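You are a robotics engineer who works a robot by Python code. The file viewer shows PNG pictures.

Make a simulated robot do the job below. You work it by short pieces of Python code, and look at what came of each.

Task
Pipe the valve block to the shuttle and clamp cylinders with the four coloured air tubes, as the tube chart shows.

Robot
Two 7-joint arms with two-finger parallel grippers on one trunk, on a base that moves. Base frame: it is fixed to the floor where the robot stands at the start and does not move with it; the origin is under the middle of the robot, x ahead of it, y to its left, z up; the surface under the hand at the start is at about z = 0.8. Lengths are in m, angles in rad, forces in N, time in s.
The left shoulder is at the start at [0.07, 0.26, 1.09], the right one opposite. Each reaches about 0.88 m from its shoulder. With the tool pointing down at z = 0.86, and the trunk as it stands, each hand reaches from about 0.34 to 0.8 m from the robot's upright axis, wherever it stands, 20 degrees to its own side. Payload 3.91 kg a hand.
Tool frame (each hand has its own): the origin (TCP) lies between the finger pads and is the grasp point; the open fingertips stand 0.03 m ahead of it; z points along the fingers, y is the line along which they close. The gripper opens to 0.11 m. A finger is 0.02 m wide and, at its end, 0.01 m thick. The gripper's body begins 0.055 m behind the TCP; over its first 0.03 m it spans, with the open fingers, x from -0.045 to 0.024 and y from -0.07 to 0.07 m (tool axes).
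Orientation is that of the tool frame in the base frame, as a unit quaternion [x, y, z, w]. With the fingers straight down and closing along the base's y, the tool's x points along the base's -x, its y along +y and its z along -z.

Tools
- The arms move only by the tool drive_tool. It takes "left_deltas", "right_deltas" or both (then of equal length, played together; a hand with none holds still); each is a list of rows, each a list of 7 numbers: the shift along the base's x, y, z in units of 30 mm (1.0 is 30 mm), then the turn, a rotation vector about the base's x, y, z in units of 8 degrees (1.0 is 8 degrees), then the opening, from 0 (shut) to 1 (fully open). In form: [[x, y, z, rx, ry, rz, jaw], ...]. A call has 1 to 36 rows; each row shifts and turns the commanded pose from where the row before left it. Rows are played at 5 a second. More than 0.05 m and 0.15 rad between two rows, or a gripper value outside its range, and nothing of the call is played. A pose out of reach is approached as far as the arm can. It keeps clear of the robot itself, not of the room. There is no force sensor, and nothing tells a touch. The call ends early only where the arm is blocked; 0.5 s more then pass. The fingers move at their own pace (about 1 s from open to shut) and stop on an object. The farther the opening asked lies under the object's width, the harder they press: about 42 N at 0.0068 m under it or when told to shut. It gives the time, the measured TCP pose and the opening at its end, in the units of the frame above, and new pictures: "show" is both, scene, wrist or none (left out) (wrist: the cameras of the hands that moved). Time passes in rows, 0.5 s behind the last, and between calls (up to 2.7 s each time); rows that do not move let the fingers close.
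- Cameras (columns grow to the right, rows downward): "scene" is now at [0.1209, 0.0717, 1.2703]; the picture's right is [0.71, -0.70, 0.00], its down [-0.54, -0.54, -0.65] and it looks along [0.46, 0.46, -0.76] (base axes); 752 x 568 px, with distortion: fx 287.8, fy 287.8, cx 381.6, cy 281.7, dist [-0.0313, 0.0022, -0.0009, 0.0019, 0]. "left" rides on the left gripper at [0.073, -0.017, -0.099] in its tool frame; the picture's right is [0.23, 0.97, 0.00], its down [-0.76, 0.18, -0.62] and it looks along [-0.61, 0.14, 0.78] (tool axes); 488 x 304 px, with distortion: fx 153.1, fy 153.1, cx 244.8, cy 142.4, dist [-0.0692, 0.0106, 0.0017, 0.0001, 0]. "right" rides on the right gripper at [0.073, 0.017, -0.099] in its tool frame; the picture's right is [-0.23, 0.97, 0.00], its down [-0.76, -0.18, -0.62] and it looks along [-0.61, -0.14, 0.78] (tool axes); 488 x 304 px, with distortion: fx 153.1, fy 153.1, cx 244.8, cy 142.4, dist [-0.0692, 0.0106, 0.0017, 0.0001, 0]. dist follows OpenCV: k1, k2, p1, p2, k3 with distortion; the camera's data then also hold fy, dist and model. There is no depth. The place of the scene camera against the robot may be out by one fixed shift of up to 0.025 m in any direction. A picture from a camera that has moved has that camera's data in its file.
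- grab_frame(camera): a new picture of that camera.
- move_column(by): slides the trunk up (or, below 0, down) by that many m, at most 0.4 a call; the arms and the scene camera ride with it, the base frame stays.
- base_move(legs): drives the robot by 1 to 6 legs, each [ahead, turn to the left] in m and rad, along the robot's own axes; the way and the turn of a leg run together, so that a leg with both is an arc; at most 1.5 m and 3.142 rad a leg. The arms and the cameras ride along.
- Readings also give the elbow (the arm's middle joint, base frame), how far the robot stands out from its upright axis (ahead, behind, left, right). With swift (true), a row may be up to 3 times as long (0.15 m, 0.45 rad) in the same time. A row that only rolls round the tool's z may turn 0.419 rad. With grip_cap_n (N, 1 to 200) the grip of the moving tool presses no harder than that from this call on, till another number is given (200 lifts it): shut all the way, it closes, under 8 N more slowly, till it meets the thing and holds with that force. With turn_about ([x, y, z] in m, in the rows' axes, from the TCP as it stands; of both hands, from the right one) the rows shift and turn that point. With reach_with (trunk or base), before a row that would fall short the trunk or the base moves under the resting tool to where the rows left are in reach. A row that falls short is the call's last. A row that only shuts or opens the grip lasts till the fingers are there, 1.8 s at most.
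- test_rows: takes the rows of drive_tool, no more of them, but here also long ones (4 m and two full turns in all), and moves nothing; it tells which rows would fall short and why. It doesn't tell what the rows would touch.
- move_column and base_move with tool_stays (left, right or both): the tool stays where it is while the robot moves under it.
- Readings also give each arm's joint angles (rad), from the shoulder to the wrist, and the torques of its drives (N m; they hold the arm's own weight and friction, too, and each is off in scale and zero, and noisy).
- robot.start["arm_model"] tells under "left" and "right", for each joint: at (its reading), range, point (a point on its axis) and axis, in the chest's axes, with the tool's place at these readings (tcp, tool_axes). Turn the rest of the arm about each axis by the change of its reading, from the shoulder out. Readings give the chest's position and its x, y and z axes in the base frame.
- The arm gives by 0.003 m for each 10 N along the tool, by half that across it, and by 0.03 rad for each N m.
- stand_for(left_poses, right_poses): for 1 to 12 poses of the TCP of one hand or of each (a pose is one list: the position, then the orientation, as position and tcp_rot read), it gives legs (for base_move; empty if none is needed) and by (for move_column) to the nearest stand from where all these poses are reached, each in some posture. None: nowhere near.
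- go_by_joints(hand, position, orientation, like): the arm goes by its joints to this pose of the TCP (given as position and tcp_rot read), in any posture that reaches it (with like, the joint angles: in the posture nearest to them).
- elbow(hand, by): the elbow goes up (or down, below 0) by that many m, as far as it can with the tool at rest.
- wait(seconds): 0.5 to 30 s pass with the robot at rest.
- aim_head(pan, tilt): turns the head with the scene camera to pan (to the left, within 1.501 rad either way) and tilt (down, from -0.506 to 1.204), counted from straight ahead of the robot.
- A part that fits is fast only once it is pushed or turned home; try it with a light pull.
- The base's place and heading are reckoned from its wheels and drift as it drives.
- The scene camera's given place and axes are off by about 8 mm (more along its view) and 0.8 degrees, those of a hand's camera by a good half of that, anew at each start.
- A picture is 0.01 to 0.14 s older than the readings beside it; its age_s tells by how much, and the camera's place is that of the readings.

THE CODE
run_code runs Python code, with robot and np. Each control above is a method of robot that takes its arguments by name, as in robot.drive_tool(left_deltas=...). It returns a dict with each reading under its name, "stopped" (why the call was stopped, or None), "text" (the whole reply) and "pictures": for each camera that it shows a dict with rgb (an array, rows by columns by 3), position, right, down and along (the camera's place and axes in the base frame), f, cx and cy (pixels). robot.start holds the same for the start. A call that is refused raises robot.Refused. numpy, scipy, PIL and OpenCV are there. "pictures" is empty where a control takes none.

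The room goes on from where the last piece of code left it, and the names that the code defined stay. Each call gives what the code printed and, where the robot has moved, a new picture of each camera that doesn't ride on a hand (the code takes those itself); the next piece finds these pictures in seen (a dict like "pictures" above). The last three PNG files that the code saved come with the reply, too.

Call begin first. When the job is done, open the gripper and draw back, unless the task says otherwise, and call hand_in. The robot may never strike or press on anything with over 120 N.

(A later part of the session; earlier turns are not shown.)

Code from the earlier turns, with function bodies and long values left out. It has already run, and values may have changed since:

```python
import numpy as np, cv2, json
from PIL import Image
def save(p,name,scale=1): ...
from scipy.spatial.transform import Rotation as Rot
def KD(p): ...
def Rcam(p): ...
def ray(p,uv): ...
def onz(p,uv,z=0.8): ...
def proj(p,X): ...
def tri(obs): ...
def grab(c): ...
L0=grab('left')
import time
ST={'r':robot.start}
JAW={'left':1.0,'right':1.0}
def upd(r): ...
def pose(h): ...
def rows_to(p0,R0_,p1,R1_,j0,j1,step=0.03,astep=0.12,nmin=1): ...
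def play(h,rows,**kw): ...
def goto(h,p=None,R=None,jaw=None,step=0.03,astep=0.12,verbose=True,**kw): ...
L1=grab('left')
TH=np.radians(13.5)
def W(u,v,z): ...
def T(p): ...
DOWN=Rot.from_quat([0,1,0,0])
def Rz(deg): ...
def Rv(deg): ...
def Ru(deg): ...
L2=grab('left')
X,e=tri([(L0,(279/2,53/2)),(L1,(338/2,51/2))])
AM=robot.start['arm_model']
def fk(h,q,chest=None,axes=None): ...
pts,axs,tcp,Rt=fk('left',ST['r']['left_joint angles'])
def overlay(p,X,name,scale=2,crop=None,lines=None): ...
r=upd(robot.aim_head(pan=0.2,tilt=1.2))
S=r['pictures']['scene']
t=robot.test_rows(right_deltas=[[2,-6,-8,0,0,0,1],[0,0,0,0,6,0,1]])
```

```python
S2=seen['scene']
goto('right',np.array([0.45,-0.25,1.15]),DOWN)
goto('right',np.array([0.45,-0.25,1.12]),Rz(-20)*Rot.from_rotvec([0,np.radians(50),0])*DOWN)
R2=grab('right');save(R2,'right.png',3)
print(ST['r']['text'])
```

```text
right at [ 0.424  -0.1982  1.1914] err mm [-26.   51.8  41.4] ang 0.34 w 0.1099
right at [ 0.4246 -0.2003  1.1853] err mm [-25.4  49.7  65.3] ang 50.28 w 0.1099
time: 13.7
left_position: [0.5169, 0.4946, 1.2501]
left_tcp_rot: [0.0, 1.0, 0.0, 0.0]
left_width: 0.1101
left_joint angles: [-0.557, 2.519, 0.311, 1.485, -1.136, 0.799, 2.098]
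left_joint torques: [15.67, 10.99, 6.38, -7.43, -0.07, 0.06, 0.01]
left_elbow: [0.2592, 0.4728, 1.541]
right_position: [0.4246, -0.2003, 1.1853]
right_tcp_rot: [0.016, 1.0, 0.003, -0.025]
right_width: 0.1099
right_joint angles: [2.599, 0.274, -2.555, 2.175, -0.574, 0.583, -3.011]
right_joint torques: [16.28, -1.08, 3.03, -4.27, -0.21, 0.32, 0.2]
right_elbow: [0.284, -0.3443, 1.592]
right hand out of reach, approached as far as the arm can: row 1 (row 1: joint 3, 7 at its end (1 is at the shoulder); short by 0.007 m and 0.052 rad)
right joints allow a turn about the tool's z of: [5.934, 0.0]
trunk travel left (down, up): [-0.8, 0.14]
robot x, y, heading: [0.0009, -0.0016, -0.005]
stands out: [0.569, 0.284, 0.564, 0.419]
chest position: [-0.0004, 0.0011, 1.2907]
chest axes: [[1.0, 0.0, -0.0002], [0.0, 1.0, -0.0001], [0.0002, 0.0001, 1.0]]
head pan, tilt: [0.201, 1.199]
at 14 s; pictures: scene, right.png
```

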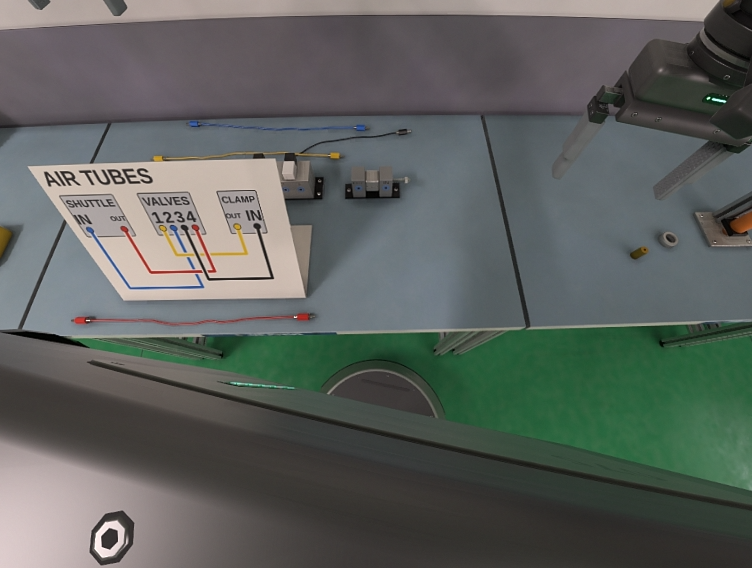

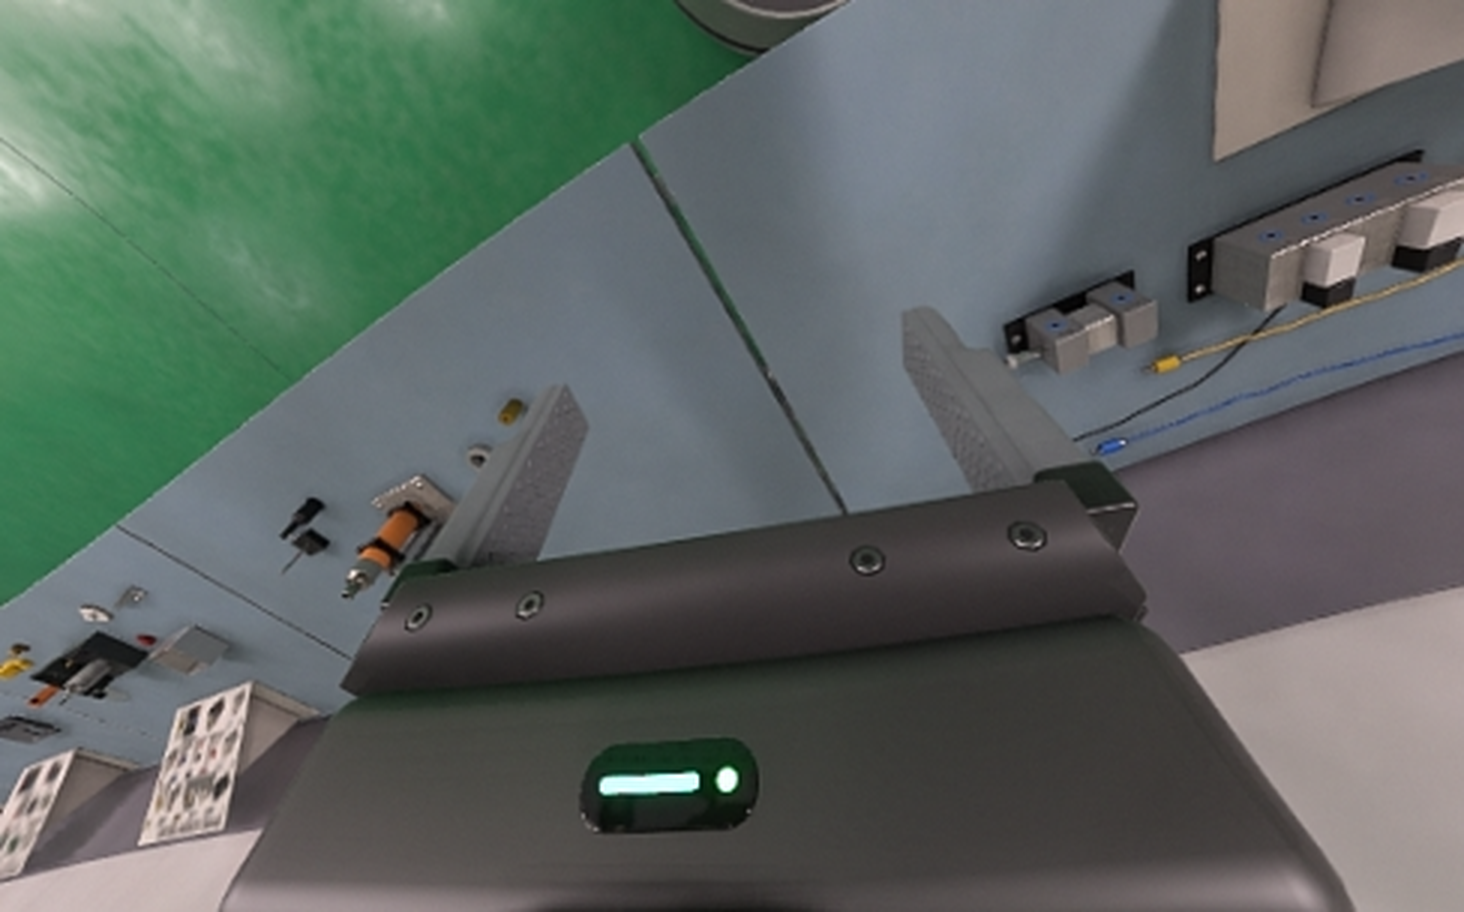

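```python
from scipy.optimize import least_squares
def upd(r):
    ST['r']=r
    if r.get('stopped'): print('STOPPED:',r['stopped'])
    for l in r['text'].split('\n'):
        if 'out of reach' in l or 'blocked' in l: print('!!',l); r['short']=True
    return r
def rodr(a,t):
    K=np.array([[0,-a[2],a[1]],[a[2],0,-a[0]],[-a[1],a[0],0]]);return np.eye(3)+np.sin(t)*K+(1-np.cos(t))*K@K
MM={h:(np.array(AM[h]['point'],float),np.array(AM[h]['axis'],float)/np.linalg.norm(np.array(AM[h]['axis'],float),axis=1)[:,None],np.array(AM[h]['at']),np.array(AM[h]['tcp']),Rot.from_matrix(np.array(AM[h]['tool_axes']).T).as_matrix(),np.array(AM[h]['range'])) for h in ['left','right']}
def chest_now(): return np.array(ST['r']['chest position']),np.array(ST['r']['chest axes']).T
def fk(h,q,ch=None):
    P,A,at,tc,ta,rg=MM[h]
    c,ax=ch if ch is not None else chest_now()
    Rr=ax.copy();t=c.copy();pts=np.zeros((7,3));axs=np.zeros((7,3))
    for i in range(7):
        p=Rr@P[i]+t;a=Rr@A[i];pts[i]=p;axs[i]=a
        Ri=rodr(a,q[i]-at[i]);Rr=Ri@Rr;t=Ri@(t-p)+p
    return pts,axs,Rr@tc+t,Rr@ta
def ik(h,p,R,q0,ch=None,iters=60):
    rg=MM[h][5];q=np.array(q0,float);Rm=R.as_matrix()
    for k in range(iters):
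        pts,axs,tc,Rt=fk(h,q,ch)
        e=np.r_[p-tc,0.3*cv2.Rodrigues(Rm@Rt.T)[0].ravel()]
        if np.linalg.norm(e)<2e-4: return q,True
        J=np.vstack([np.cross(axs,tc-pts).T,0.3*axs.T])
        free=np.ones(7,bool)
        for _ in range(3):
            Jf=J*free
            dq=Jf.T@np.linalg.solve(Jf@Jf.T+1e-4*np.eye(6),e)
            bad=((q<=rg[:,0]+1e-6)&(dq<0))|((q>=rg[:,1]-1e-6)&(dq>0))
            if not bad.any():break
            free&=~bad
        m=np.abs(dq).max()
        if m>0.5:dq*=0.5/m
        q=np.clip(q+dq,rg[:,0],rg[:,1])
    return q,False
def margin(h,q):
    rg=MM[h][5];return np.minimum(q-rg[:,0],rg[:,1]-q)
# chart model (bench coords)
CH=dict(b=np.array([0.360,0.80]),t=np.array([0.513,1.062]),v0=0.142,v1=0.564)
def dchart(X):
    X=np.atleast_2d(T(X));d=CH['t']-CH['b'];Lc=np.linalg.norm(d);d=d/Lc
    s=np.clip((X[:,[0,2]]-CH['b'])@d,0,Lc);c=CH['b']+s[:,None]*d
    v=np.clip(X[:,1],CH['v0'],CH['v1'])
    return np.sqrt(((X[:,[0,2]]-c)**2).sum(1)+(X[:,1]-v)**2)
def spheres(h,q,ch=None):
    pts,axs,tc,Rt=fk(h,q,ch);S=[];N=[]
    def seg(a,b,r,n,name):
        for s in np.linspace(0,1,n):S.append(np.r_[a+(b-a)*s,r]);N.append(name)
    seg(pts[1],pts[3],0.065,8,'upper');seg(pts[3]-axs[3]*.03,pts[3]+axs[3]*.03,0.07,3,'elbow')
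    seg(pts[3],pts[4],0.052,8,'fore');seg(pts[4]-axs[4]*.03,pts[4]+axs[4]*.03,0.05,3,'j5')
    seg(pts[5]-axs[5]*.025,pts[5]+axs[5]*.025,0.045,3,'j6');seg(pts[5],tc-Rt[:,2]*0.11,0.042,3,'wrist')
    tl=lambda x,y,z:tc+Rt@np.array([x,y,z])
    seg(tl(-0.005,-0.05,-0.085),tl(-0.005,0.05,-0.085),0.04,4,'body')
    sy=-1 if h=='left' else 1
    seg(tl(0.08,sy*0.017-.008,-0.108),tl(0.08,sy*0.017+.008,-0.108),0.03,2,'cam')
    return np.array(S),N
def clear(h,q,ch=None):
    S,N=spheres(h,q,ch);d=dchart(S[:,:3])-S[:,3];i=d.argmin();return d[i],N[i]
def chest_at(u,v,head_deg,z):
    return W(u,v,z),Rz(head_deg+np.degrees(TH)).as_matrix()
rng=np.random.default_rng(0)
def allik(h,p,R,ch=None,n=60):
    rg=MM[h][5];out=[]
    for k in range(n):
        q,ok=ik(h,p,R,rng.uniform(rg[:,0],rg[:,1]),ch)
        if ok: out.append(q)
    return out
RI=Rz(np.degrees(TH))*DOWN
t0=time.time()
ch=chest_at(0.05,0.2,0,1.35)
for h,v in [('left',0.5),('right',0.0),('right',0.25),('left',0.25)]:
    sol=allik(h,W(0.60,v,0.85),RI,ch,60)
    sol.sort(key=lambda q:-clear(h,q,ch)[0])
    print(h,v,len(sol))
    for q in sol[::max(1,len(sol)//8)]: print('  ',np.round(q,2),np.round(clear(h,q,ch)[0],3),clear(h,q,ch)[1],round(margin(h,q).min(),2),np.round(T(fk(h,q,ch)[0][3]),2))
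print(time.time()-t0)
```

```text
left 0.5 18
   [ 1.24 -0.38  1.84  1.22  1.1  -0.15 -2.41] 0.028 cam 0.02 [0.46 0.35 1.23]
   [ 1.35  0.5  -2.09  1.27 -0.92 -0.01  2.39] 0.028 j6 0.48 [0.45 0.62 1.26]
   [ 1.24  0.53 -1.83  1.23 -1.07 -0.13  2.27] 0.026 j6 0.39 [0.44 0.63 1.23]
   [ 1.23  0.54 -1.8   1.22 -1.09 -0.14  2.26] 0.026 j6 0.38 [0.44 0.63 1.23]
   [ 1.19  0.54 -1.72  1.21 -1.13 -0.18  2.22] 0.026 j6 0.34 [0.43 0.63 1.22]
   [ 1.51 -0.21  2.54  1.33  0.6   0.14 -2.8 ] 0.02 j5 0.03 [0.49 0.4  1.3 ]
   [ 0.95  0.52 -1.15  1.11 -1.38 -0.5   2.  ] 0.018 fore 0.08 [0.41 0.62 1.16]
   [ 0.52 -0.    0.44  1.17 -1.24 -1.8   0.84] -0.048 fore 0.21 [0.33 0.47 1.04]
   [ 0.51  0.09 -0.29  1.18  1.21 -1.8  -0.99] -0.051 fore 0.21 [0.33 0.48 1.03]
right 0.0 25
   [ 1.13  0.35 -1.58  1.16 -1.24 -0.31  2.33] 0.101 cam 0.22 [ 0.45 -0.16  1.19]
   [ 1.11  0.35 -1.53  1.15 -1.27 -0.34  2.3 ] 0.101 cam 0.2 [ 0.45 -0.16  1.19]
   [ 1.12  0.35 -1.56  1.15 -1.26 -0.32  2.31] 0.101 cam 0.21 [ 0.45 -0.16  1.19]
   [ 0.39 -0.06 -0.07  1.36 -0.14 -1.76  0.23] 0.1 j6 0.25 [ 0.29 -0.04  1.01]
   [ 1.52 -0.4   2.57  1.33  0.56  0.16 -2.62] 0.098 j6 0.0 [0.47 0.07 1.31]
   [ 1.52 -0.4   2.57  1.33  0.56  0.16 -2.62] 0.098 j6 0.0 [0.47 0.07 1.31]
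   [ 0.39 -0.04 -0.16  1.36  0.14 -1.76  0.03] 0.094 j5 0.25 [ 0.29 -0.04  1.01]
   [ 0.43 -0.02 -0.33  1.31  0.67 -1.77 -0.35] 0.065 j5 0.24 [ 0.31 -0.04  1.02]
   [ 0.55 -0.03 -0.48  1.11  1.37 -1.79 -0.93] 0.036 j5 0.1 [ 0.34 -0.03  1.04]
right 0.25 14
   [ 1.08 -0.4  -1.17  0.15 -1.13 -0.6   1.89] 0.022 j6 0.0 [0.42 0.11 1.2 ]
   [ 1.08 -0.4  -1.17  0.15 -1.13 -0.6   1.89] 0.022 j6 0.0 [0.42 0.11 1.2 ]
   [ 1.08 -0.4  -1.18  0.15 -1.13 -0.6   1.89] 0.022 j6 0.0 [0.42 0.11 1.2 ]
   [ 0.87 -0.29 -0.63  0.5  -1.01 -1.21  1.61] -0.013 fore 0.11 [0.41 0.07 1.14]
   [ 0.86 -0.29 -0.61  0.51 -1.   -1.23  1.59] -0.015 fore 0.11 [0.41 0.07 1.14]
   [ 0.82 -0.29 -0.54  0.58 -0.94 -1.31  1.5 ] -0.023 fore 0.11 [0.4  0.06 1.12]
   [ 0.6  -0.4  -0.49  0.82  0.44 -1.53  0.18] -0.045 fore 0.0 [0.34 0.1  1.08]
   [ 0.6  -0.4  -0.49  0.82  0.44 -1.53  0.18] -0.045 fore 0.0 [0.34 0.1  1.08]
   [ 0.6  -0.4  -0.49  0.82  0.44 -1.53  0.18] -0.045 fore 0.0 [0.34 0.1  1.08]
   [ 0.6  -0.4  -0.49  0.82  0.44 -1.53  0.18] -0.045 fore 0.0 [0.34 0.1  1.08]
   [ 0.6  -0.4  -0.49  0.82  0.44 -1.53  0.18] -0.045 fore 0.0 [0.34 0.1  1.08]
   [ 0.6  -0.35 -0.47  0.87  0.03 -1.55  0.55] -0.05 fore 0.05 [0.34 0.08 1.08]
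   [ 0.7  -0.31 -0.43  0.74 -0.67 -1.48  1.19] -0.05 fore 0.09 [0.37 0.07 1.1 ]
   [ 0.59 -0.36 -0.48  0.87  0.15 -1.55  0.44] -0.051 fore 0.04 [0.34 0.09 1.08]
left 0.25 18
   [ 1.22 -0.03 -1.85  0.92 -1.15 -0.12  2.54] 0.028 cam 0.31 [0.47 0.42 1.21]
   [ 1.14 -0.01 -1.6   0.86 -1.26 -0.31  2.41] 0.028 cam 0.21 [0.46 0.42 1.19]
   [ 1.14 -0.01 -1.59  0.86 -1.26 -0.31  2.4 ] 0.028 j6 0.2 [0.46 0.42 1.19]
   [ 1.1  -0.01 -1.5   0.84 -1.3  -0.39  2.35] 0.028 j6 0.17 [0.46 0.42 1.18]
   [ 1.06 -0.01 -1.39  0.82 -1.33 -0.49  2.29] 0.027 j6 0.14 [0.45 0.42 1.17]
   [ 0.63 -0.4  -0.3   0.82  1.33 -1.44 -0.84] -0.043 fore 0.0 [0.35 0.3  1.09]
   [ 0.63 -0.4  -0.3   0.82  1.33 -1.44 -0.84] -0.043 fore 0.0 [0.35 0.3  1.09]
   [ 0.67 -0.16 -0.25  0.88 -1.23 -1.54  1.52] -0.044 fore 0.23 [0.37 0.39 1.08]
   [ 0.48 -0.2  -0.39  1.17  0.13 -1.68  0.31] -0.051 fore 0.2 [0.31 0.37 1.04]
11.47239065170288
at 14 s; pictures: none, as the robot has not moved
```

```python
r=upd(robot.aim_head(pan=-1.5,tilt=0.7));save(r['pictures']['scene'],'a.png',1)
sol=allik('right',np.array([0.15,-0.6,1.1]),Rot.from_rotvec([0,np.radians(70),0])*DOWN,None,40)
sol.sort(key=lambda q:-margin('right',q).min())
for q in sol[:8]: print(np.round(q,2),margin('right',q).min(),fk('right',q)[0][3])
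r=upd(robot.aim_head(pan=1.5,tilt=0.7));save(r['pictures']['scene'],'b.png',1)
```

```text
[1.6  0.15 1.88 1.92 0.45 0.93 2.26] 0.55010795060599 [ 0.4394 -0.3445  1.2904]
[1.45 0.13 1.7  1.91 0.76 0.9  2.36] 0.5279255662377712 [ 0.4378 -0.3375  1.2427]
[1.31 0.13 1.52 1.88 1.06 0.84 2.44] 0.403054728865464 [ 0.4278 -0.34    1.1949]
[1.25 0.14 1.45 1.87 1.17 0.82 2.47] 0.2929949064784574 [ 0.4219 -0.3432  1.1772]
[1.21 0.15 1.41 1.86 1.24 0.8  2.49] 0.22335173700784483 [ 0.4174 -0.3459  1.166 ]
[-1.    2.43 -0.33  1.86 -1.27  0.79  1.74] 0.13178198213860215 [ 0.3219 -0.5129  1.4175]
[-0.98  2.36 -0.23  1.84 -1.42  0.75  1.7 ] 0.04683150252834278 [ 0.3038 -0.5322  1.412 ]
[-0.98  2.35 -0.22  1.84 -1.44  0.74  1.7 ] 0.02911246543186241 [ 0.3015 -0.5345  1.4112]
at 19 s; pictures: scene, a.png, b.png
```

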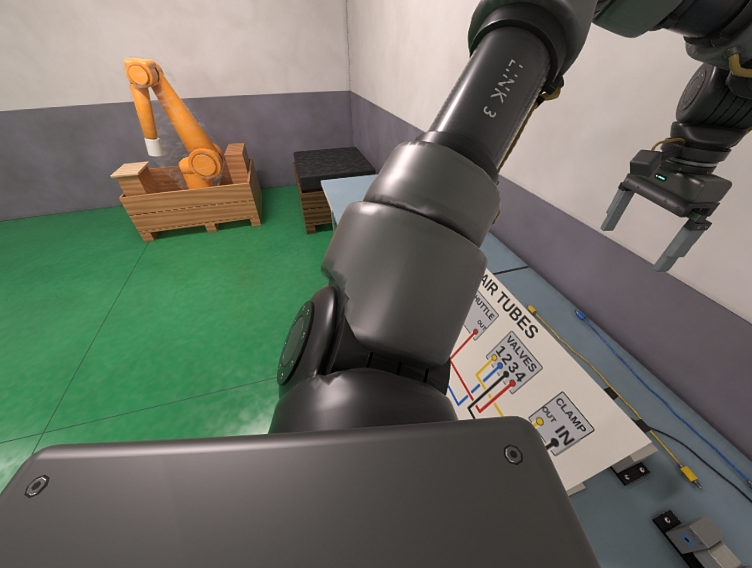

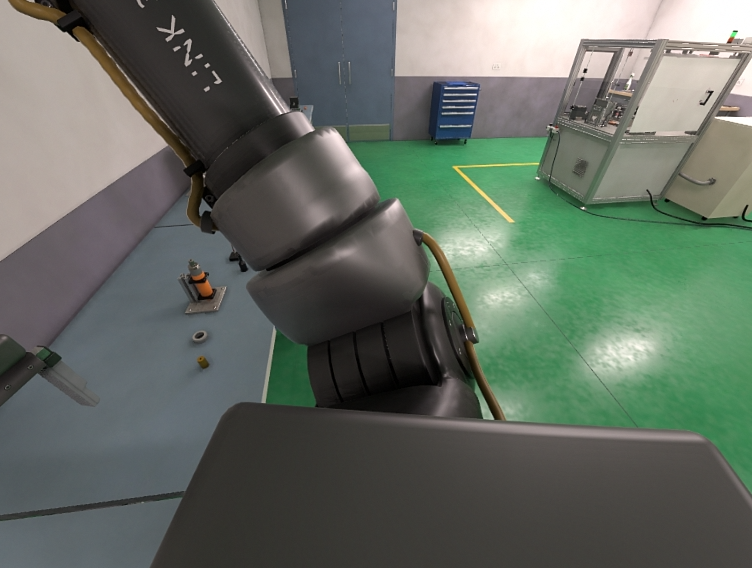

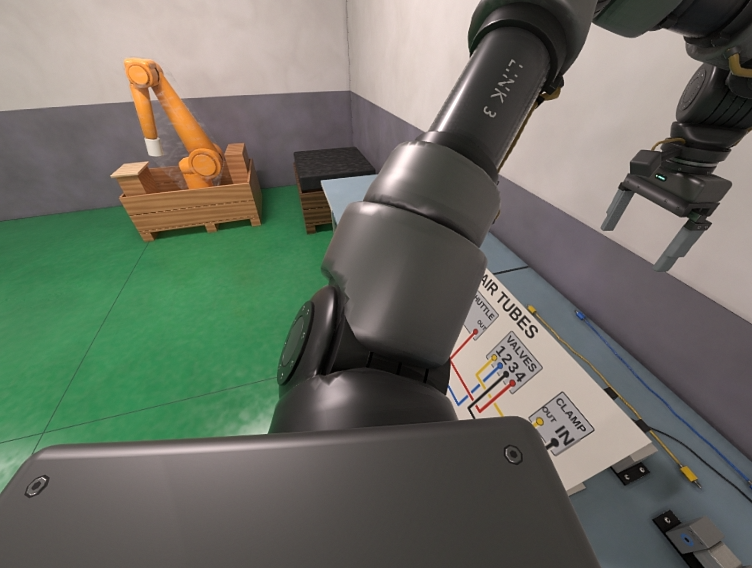

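```python
def gj(h,p,R,like=None):
    kw={} if like is None else {'like':[float(x) for x in like]}
    r=upd(robot.go_by_joints(hand=h,position=[float(x) for x in p],orientation=[float(x) for x in R.as_quat()],**kw))
    p1,Q1=pose(h);print(h,'at',T(p1),'err',np.round((p1-p)*1000,1),round(np.degrees((Q1*R.inv()).magnitude()),2),'q',r[h+'_joint angles'])
    return r
try:
    gj('right',np.array([0.15,-0.6,1.15]),Rz(-30)*Rot.from_rotvec([0,np.radians(70),0])*DOWN)
except robot.Refused as e: print(e)
save(grab('right'),'a.png',2)
```

```text
it found no way there; nothing moved
at 19 s; pictures: scene, a.png
```

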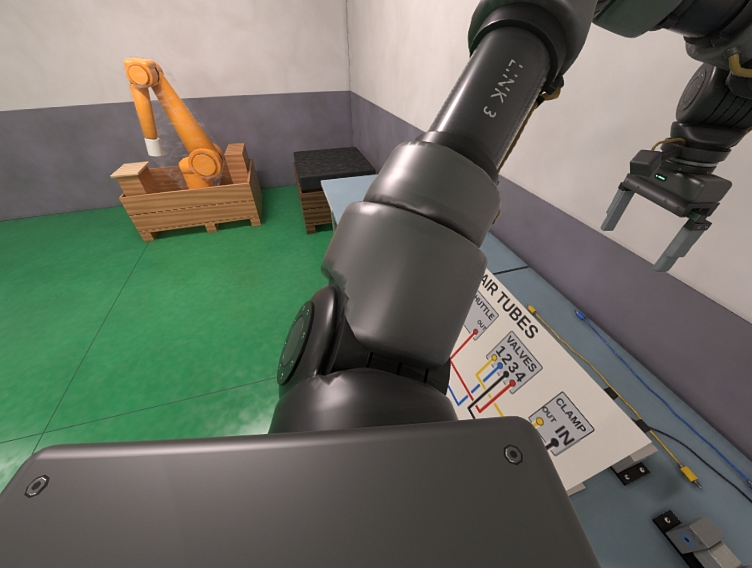

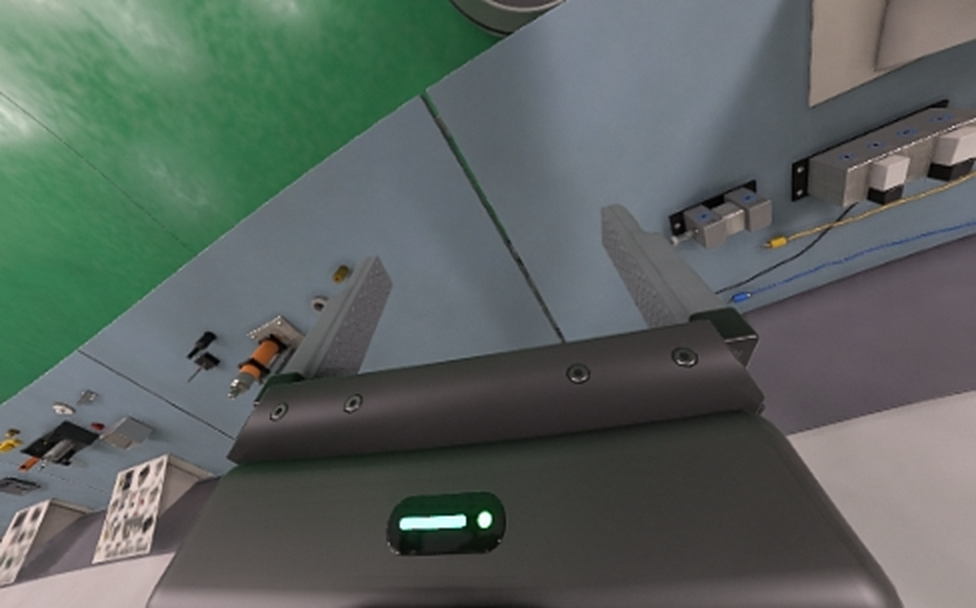

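```python
def roll(h,deg,step=20):
    p,Q=pose(h);z=Q.as_matrix()[:,2];n=int(np.ceil(abs(deg)/step))
    return play(h,[[0,0,0]+list(z*deg/n/8)+[JAW[h]] for i in range(n)])
roll('right',170,8)
print(ST['r']['right_joint angles'])
p,Q=pose('right')
goto('right',np.array([0.40,-0.42,1.12]),Q)
p,Q=pose('right')
goto('right',p,Rot.from_rotvec([0,np.radians(25),0])*Q)
print(ST['r']['right_joint angles'])
R3=grab('right');save(R3,'a.png',3)
```

```text
[2.34, 0.494, -2.073, 2.159, -1.105, 0.548, -0.093]
right at [ 0.4029 -0.4203  1.1189] err mm [ 2.9 -0.3 -1.1] ang 0.16 w 0.1099
right at [ 0.3994 -0.4215  1.1184] err mm [-3.5 -1.2 -0.5] ang 0.44 w 0.1099
[2.246, 0.752, -2.498, 1.822, -1.419, 0.737, -0.967]
at 27 s; pictures: scene, a.png
```

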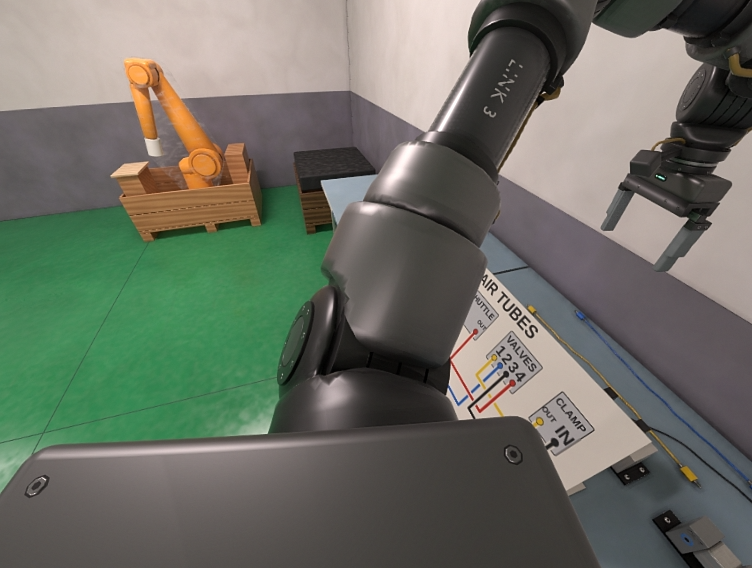

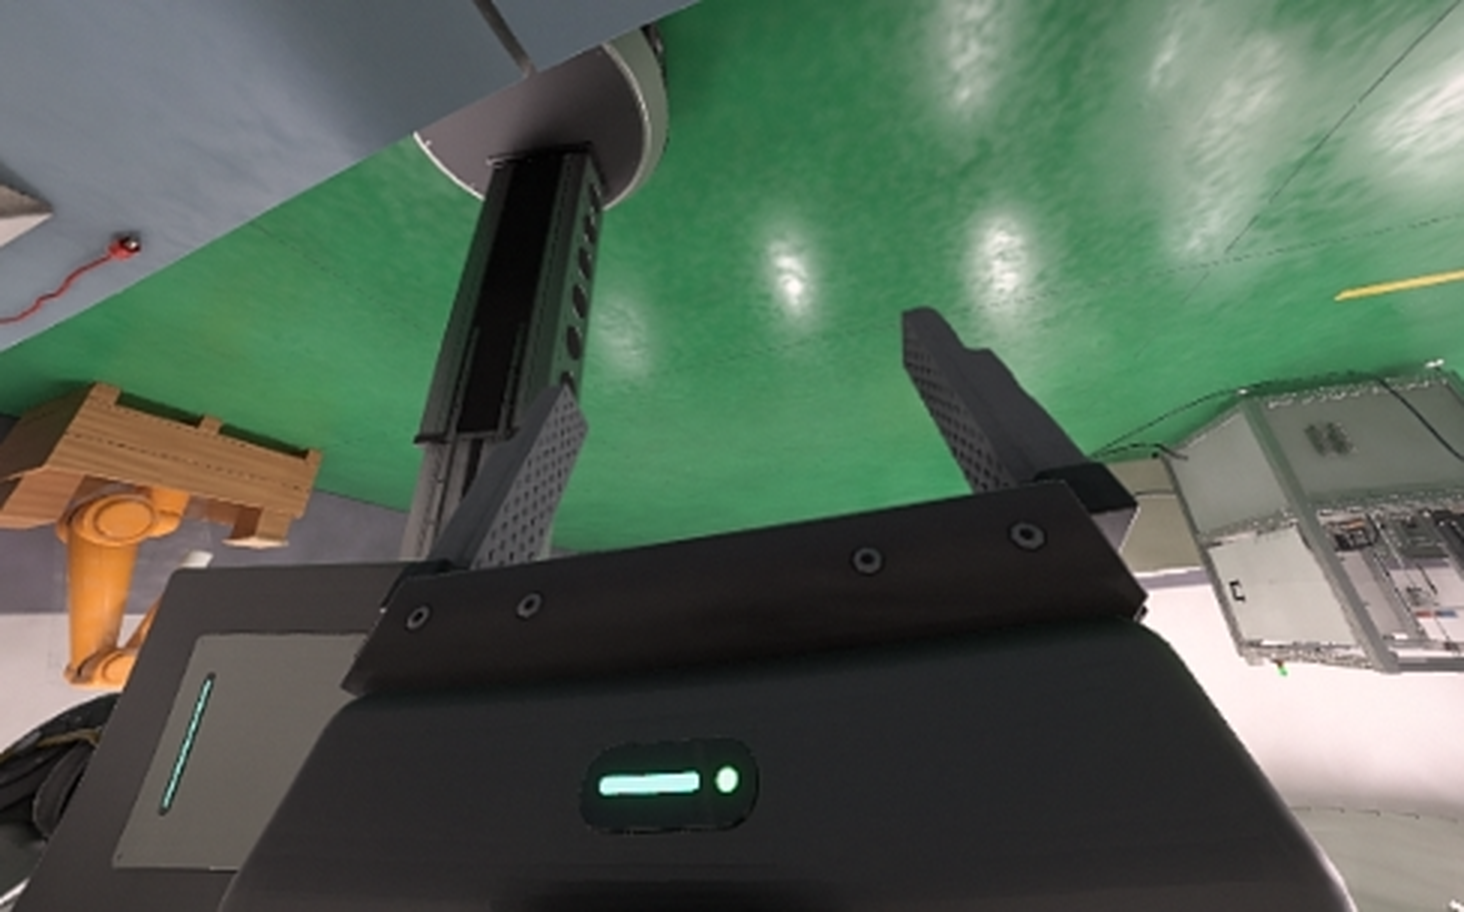

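```python
p,Q=pose('right')
goto('right',np.array([0.42,-0.40,1.2]),Rot.from_rotvec([0,np.radians(-25),0])*Q)
r=upd(robot.base_move(legs=[[-0.55,0.0],[0,0.24]]))
print(r['text'])
r=upd(robot.aim_head(pan=0.0,tilt=0.9));S3=r['pictures']['scene'];save(S3,'a.png',2)
```

```text
right at [ 0.4195 -0.398   1.2007] err mm [-0.5  2.   0.7] ang 0.38 w 0.1099
time: 32.9
left_position: [-0.1838, 0.6106, 1.2495]
left_tcp_rot: [-0.125, 0.992, -0.001, 0.0]
left_width: 0.1101
left_joint angles: [-0.557, 2.52, 0.309, 1.484, -1.138, 0.801, 2.098]
left_joint torques: [15.45, 11.11, 6.4, -7.53, -0.07, 0.07, -0.01]
left_elbow: [-0.4276, 0.5261, 1.5404]
right_position: [-0.0583, -0.2777, 1.2019]
right_tcp_rot: [0.98, 0.195, -0.026, 0.0]
right_width: 0.1099
right_joint angles: [2.539, 0.883, -2.353, 2.058, -1.372, 0.555, -0.73]
right_joint torques: [13.76, -10.24, 6.16, -3.52, -0.11, 0.25, 0.16]
right_elbow: [-0.2047, -0.4638, 1.4898]
trunk travel left (down, up): [-0.799, 0.141]
robot x, y, heading: [-0.565, 0.0046, 0.252]
stands out: [0.569, 0.284, 0.565, 0.62]
chest position: [-0.5635, 0.004, 1.289]
chest axes: [[0.9687, 0.2481, -0.0001], [-0.2481, 0.9687, -0.0008], [-0.0001, 0.0008, 1.0]]
head pan, tilt: [1.499, 0.702]
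at 35 s; pictures: scene, a.png
```

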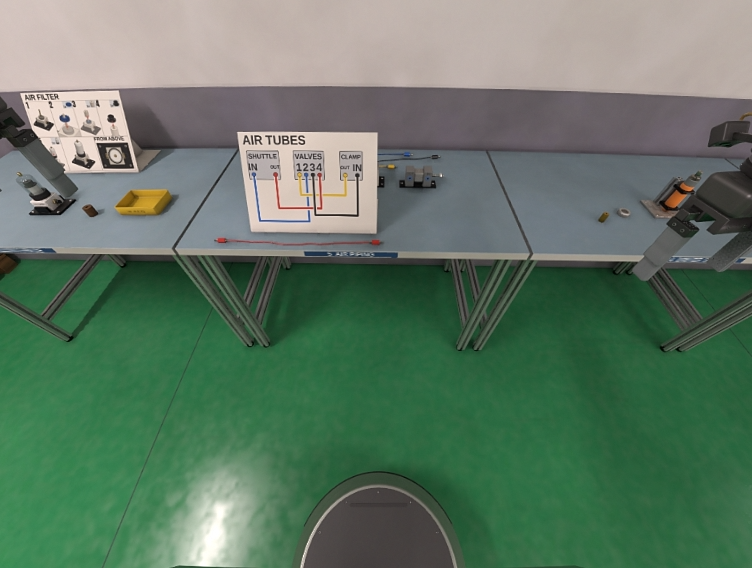

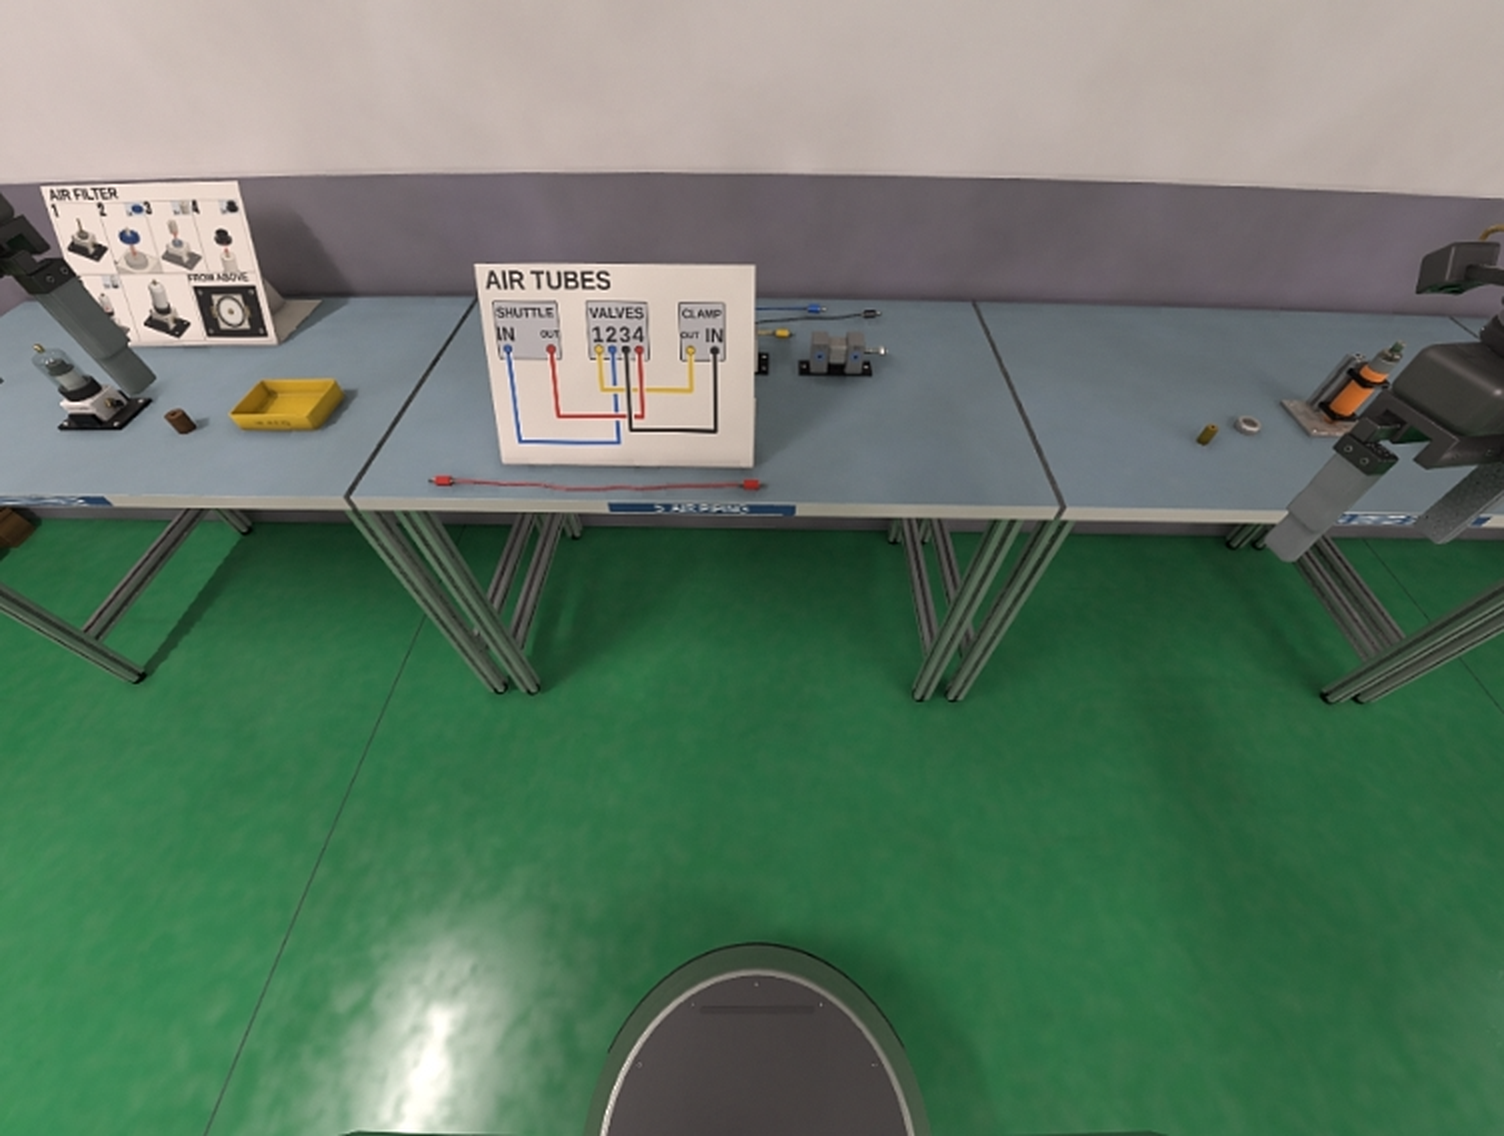

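```python
for n,uv in dict(legL=(533,692),legR=(920,698)).items(): print(n,T(onz(S3,np.array(uv)/2,0)))
c,ax=chest_now()
qL=np.array([1.9,0.6,-2.1,1.7,-1.05,0.25,2.2])
for h in ['left','right']:
    pts,axs,tc,Rt=fk(h,qL);print(h,ax.T@(tc-c),Rt[:,2])
ok=False
for pl in [(0.45,0.45,-0.1),(0.35,0.6,-0.1),(0.2,0.7,-0.1),(0.1,0.75,-0.2)]:
    p=c+ax@np.array(pl);q,o=ik('left',p,RI,qL)
    print(pl,o,np.round(q,2))
    if not o: continue
    try:
        gj('left',p,RI,like=q);
        if abs(ST['r']['left_joint angles'][0]-q[0])<0.6: break
    except robot.Refused as e: print(e)
```

```text
legL [ 0.2943  0.7875 -0.    ]
legR [ 0.2953 -0.2837  0.    ]
left [ 0.5614  0.2562 -0.2463] [ 0.0799 -0.1249 -0.9891]
right [ 0.5611 -0.2568 -0.2462] [ 0.0098  0.1486 -0.9889]
(0.45, 0.45, -0.1) True [ 2.47  0.96 -2.33  1.89 -1.45  0.45  2.32]
left at [-0.1031  0.5906  1.1889] err [ 0.6  0.2 -1. ] 0.24 q [2.475, 0.962, -2.332, 1.894, -1.45, 0.454, 2.323]
at 41 s; pictures: scene
```

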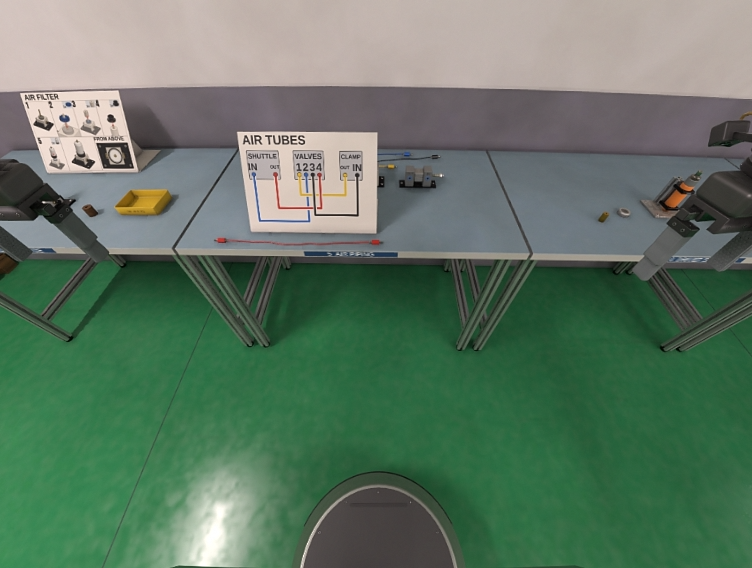

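```python
c,ax=chest_now()
p=c+ax@np.array([0.45,-0.40,-0.1]);q,o=ik('right',p,RI,qL);print(q,o)
gj('right',p,RI,like=q)
def base_uvh():
    x,y,hd=ST['r']['robot x, y, heading'];t=T(np.array([x,y,0]));return t[0],t[1],hd-TH
u,v,hd=base_uvh();print(u,v,hd)
du,dv=-0.12-u,0.26-v
a=np.arctan2(dv,du)
r=upd(robot.base_move(legs=[[0,float(a-hd)],[float(np.hypot(du,dv)),0],[0,float(-a)]]))
print(base_uvh())
```

```text
[ 2.3745  0.9162 -2.1634  1.982  -1.4638  0.4513  2.5327] True
right at [-0.0908 -0.26    1.1898] err [ 0.4 -0.4  0.2] 0.29 q [2.412, 0.904, -2.224, 1.986, -1.422, 0.464, 2.538]
-0.5483151563509501 0.13636953221241585 0.016380550980765518
(np.float64(-0.1068965795474679), np.float64(0.259833737765233), np.float64(0.0033805509807655065))
at 50 s; pictures: scene
```

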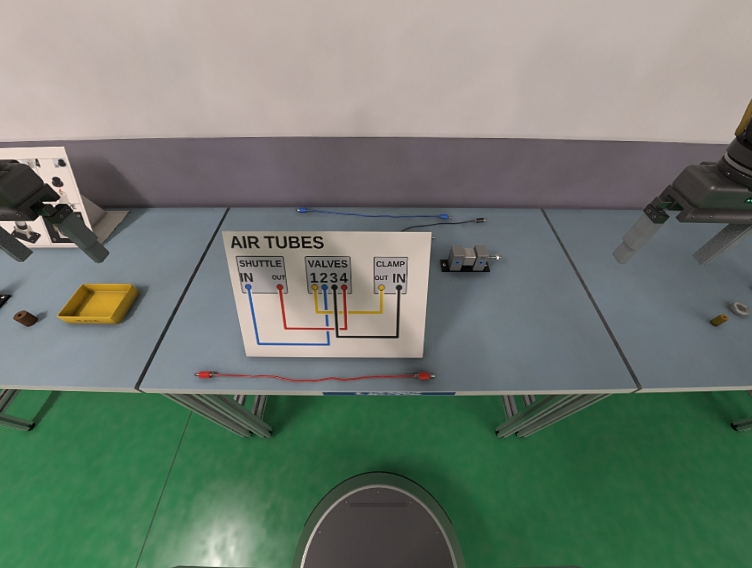

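```python
S4=seen['scene']
for n,uv in dict(BL=(246,356),BR=(422,357),rL=(206,374),rR=(423,376)).items(): print(n,T(onz(S4,uv,0.8)))
def qnow(h): return np.array(ST['r'][h+'_joint angles'],float)
def sim(h,p1,R1,n=10,q=None,p0=None,Q0=None,ch=None):
    if q is None: q=qnow(h)
    if p0 is None: p0,Q0=pose(h)
    rv=(R1*Q0.inv()).as_rotvec();worst=(9,'');mm=9;allok=True
    for s in np.linspace(0,1,n+1)[1:]:
        q,ok=ik(h,p0+(p1-p0)*s,Rot.from_rotvec(rv*s)*Q0,q,ch);allok&=ok
        worst=min(worst,clear(h,q,ch));mm=min(mm,margin(h,q).min())
    return allok,worst,mm,q
def status(h):
    p,Q=pose(h);q=qnow(h);c=clear(h,q)
    print(h,'uvz',T(p),'q',np.round(q,2),'clear %.3f %s'%c,'w',ST['r'][h+'_width'],'chest z',ST['r']['chest position'][2])
def mv(h,p=None,R=None,jaw=None,step=0.03,astep=0.12,minc=0.005,quiet=False,**kw):
    p0,Q0=pose(h)
    if p is None:p=p0
    if R is None:R=Q0
    ok,w,mm,q=sim(h,p,R)
    if w[0]<minc: raise Exception('clearance %s'%(w,))
    rows=rows_to(p0,Q0,p,R,JAW[h],JAW[h] if jaw is None else jaw,step,astep)
    r=play(h,rows,**kw)
    p1,Q1=pose(h)
    if not quiet or r.get('short') or r.get('stopped'):
        print('  err mm',np.round(T(p1-p)*1000,1),'deg %.2f'%np.degrees((Q1*R.inv()).magnitude()),'simclear %.3f %s'%w,end=' ');status(h)
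    if r.get('short') or r.get('stopped'): raise Exception('move short/stopped')
    return r
mv('right',W(0.33,0.05,1.05),RI)
mv('right',W(0.33,0.13,0.90),RI)
R4=grab('right');save(R4,'a.png',3)
```

```text
BL [0.3308 0.5987 0.8   ]
BR [0.3318 0.1644 0.8   ]
rL [0.2838 0.6825 0.8   ]
rR [0.2844 0.1659 0.8   ]
!! right hand out of reach, approached as far as the arm can: row 6 (row 6: joint 5, 7 at its end (1 is at the shoulder); short by 0.011 m and 0.0 rad)
  err mm [  3.7 -54.8  40.8] deg 0.26 simclear 0.145 body right uvz [ 0.3337 -0.0048  1.0908] q [ 1.89  0.73 -1.77  2.18 -1.45  0.2   3.01] clear 0.189 body w 0.1099 chest z 1.2888
Traceback (most recent call last):
  File "code16", line 29, in <module>
    mv('right',W(0.33,0.05,1.05),RI)
    ~~^^^^^^^^^^^^^^^^^^^^^^^^^^^^^^
  File "code16", line 27, in mv
    if r.get('short') or r.get('stopped'): raise Exception('move short/stopped')
                                           ^^^^^^^^^^^^^^^^^^^^^^^^^^^^^^^^^^^^^
Exception: move short/stopped
at 52 s; pictures: scene
```

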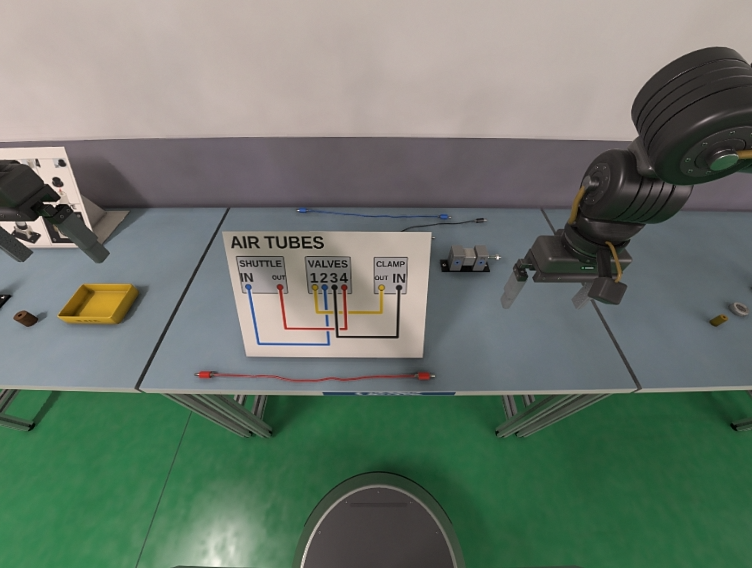

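```python
def mv(h,p=None,R=None,jaw=None,step=0.03,astep=0.12,minc=0.005,quiet=False,force=False,**kw):
    p0,Q0=pose(h)
    if p is None:p=p0
    if R is None:R=Q0
    ok,w,mm,q=sim(h,p,R)
    if not force and (w[0]<minc or not ok): raise Exception('sim ok %s clearance %s q %s'%(ok,w,np.round(q,2)))
    rows=rows_to(p0,Q0,p,R,JAW[h],JAW[h] if jaw is None else jaw,step,astep)
    r=play(h,rows,**kw)
    p1,Q1=pose(h)
    if not quiet or r.get('short') or r.get('stopped'):
        print('  err mm',np.round(T(p1-p)*1000,1),'deg %.2f'%np.degrees((Q1*R.inv()).magnitude()),'simclear %.3f %s'%w,end=' ');status(h)
    if r.get('short') or r.get('stopped'): raise Exception('move short/stopped')
    return r
mv('right',W(0.33,-0.02,1.05),Rz(80)*RI)
mv('right',W(0.29,0.14,0.90),Rz(80)*RI)
R4=grab('right');save(R4,'a.png',3)
```

```text
err mm [ 0.3 -1.4  0.4] deg 0.24 simclear 0.185 body right uvz [ 0.3303 -0.0214  1.0504] q [ 1.99  0.72 -2.09  2.19 -1.2   0.12  1.58] clear 0.186 body w 0.1099 chest z 1.2888
  err mm [ 0.6 -1.9  0. ] deg 0.27 simclear 0.071 body right uvz [0.2906 0.1381 0.9   ] q [ 1.58  0.24 -2.1   2.04 -1.09 -0.22  1.92] clear 0.070 body w 0.1099 chest z 1.2919
at 57 s; pictures: scene, a.png
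```

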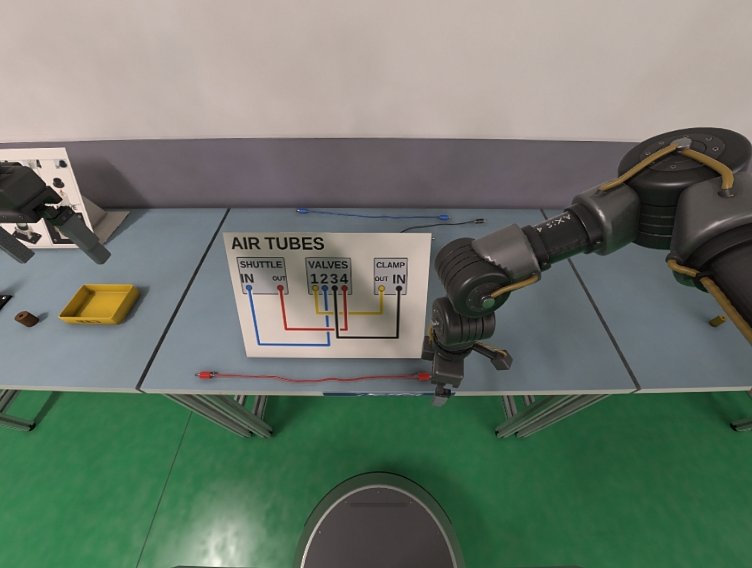

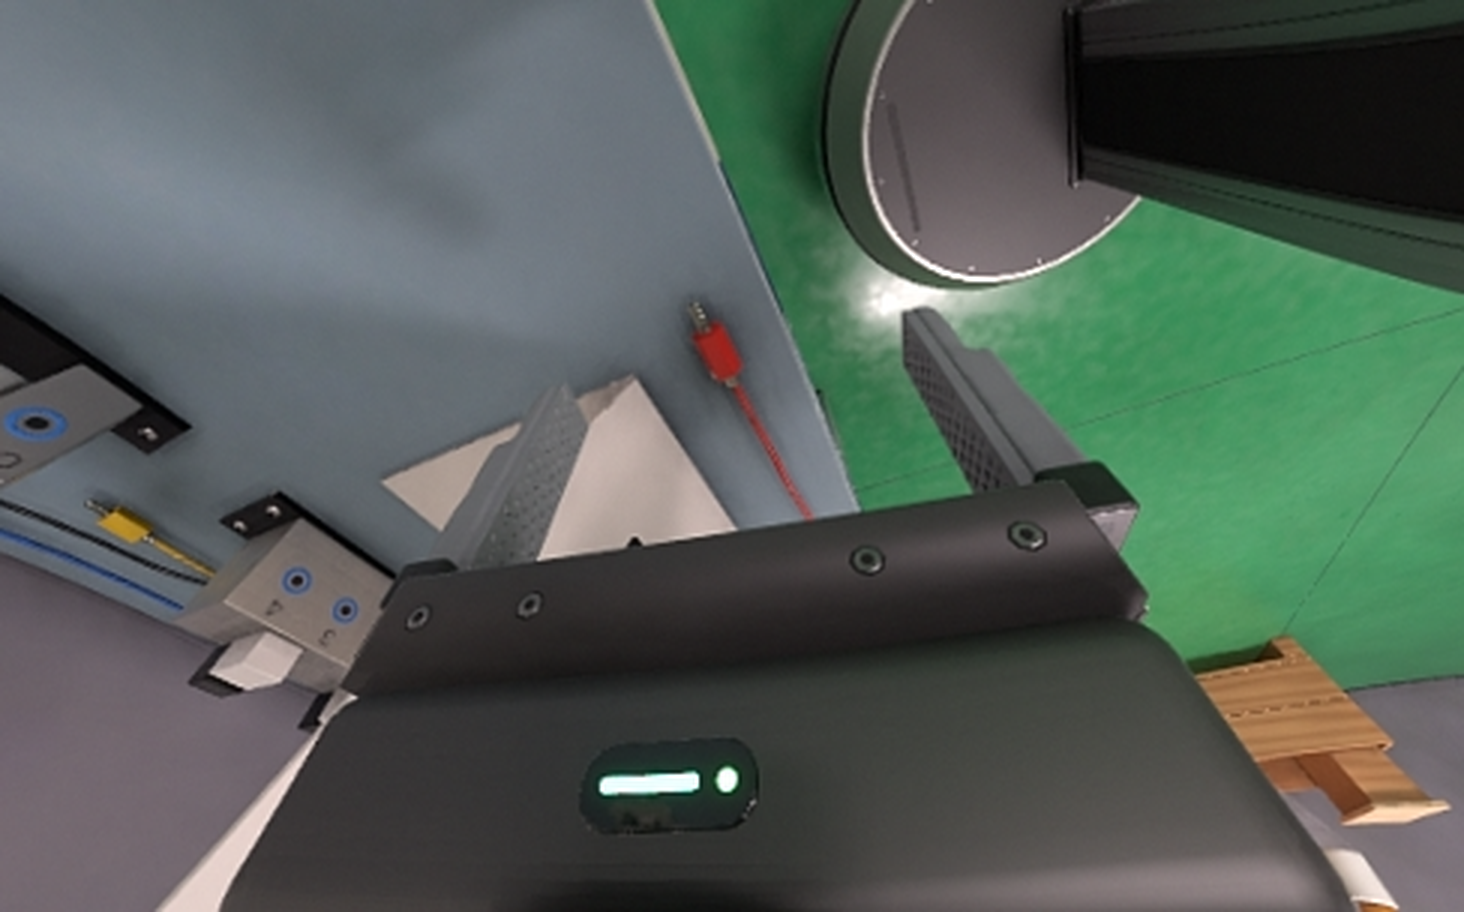

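```python
def crop(p,X,name,half=30,scale=12,pts=None,lines=None):
    uv=proj(p,X)[0] if len(X)==3 else np.array(X)
    H,Wd=p['rgb'].shape[:2]
    x0=int(np.clip(round(uv[0])-half,0,Wd-2*half));y0=int(np.clip(round(uv[1])-half,0,H-2*half))
    im=overlay(p,pts,name,scale,(x0,y0,x0+2*half,y0+2*half),lines)
    return im,(x0,y0)
Pr=onz(R4,(717/3,350/3),0.81);print(T(Pr), T(onz(R4,(634/3,376/3),0.8)))
mv('right',W(0.30,0.13,0.845),Rz(90)*RI,step=0.02)
R5=grab('right')
a,o1=crop(R5,Pr,'a.png',35,10)
mv('right',W(0.285,0.17,0.86),Rz(90)*RI,step=0.02)
R6=grab('right')
b,o2=crop(R6,Pr,'a.png',35,10)
print(o1,o2)
Image.fromarray(np.hstack([a,b])).save('a.png')
save(R5,'b.png',3)
```

```text
[0.3091 0.1613 0.81  ] [0.357  0.1629 0.8   ]
  err mm [-0.9  1.3  0.4] deg 0.46 simclear 0.035 body right uvz [0.2991 0.1313 0.8454] q [ 1.5   0.24 -2.17  1.92 -1.   -0.26  1.62] clear 0.035 body w 0.1099 chest z 1.2843
  err mm [ 0.2  0.1 -0.1] deg 0.83 simclear 0.037 body right uvz [0.2852 0.1701 0.8599] q [ 1.5   0.15 -2.13  1.95 -1.05 -0.27  1.76] clear 0.056 body w 0.1099 chest z 1.2843
(206, 109) (184, 74)
at 59 s; pictures: scene, a.png, b.png
```

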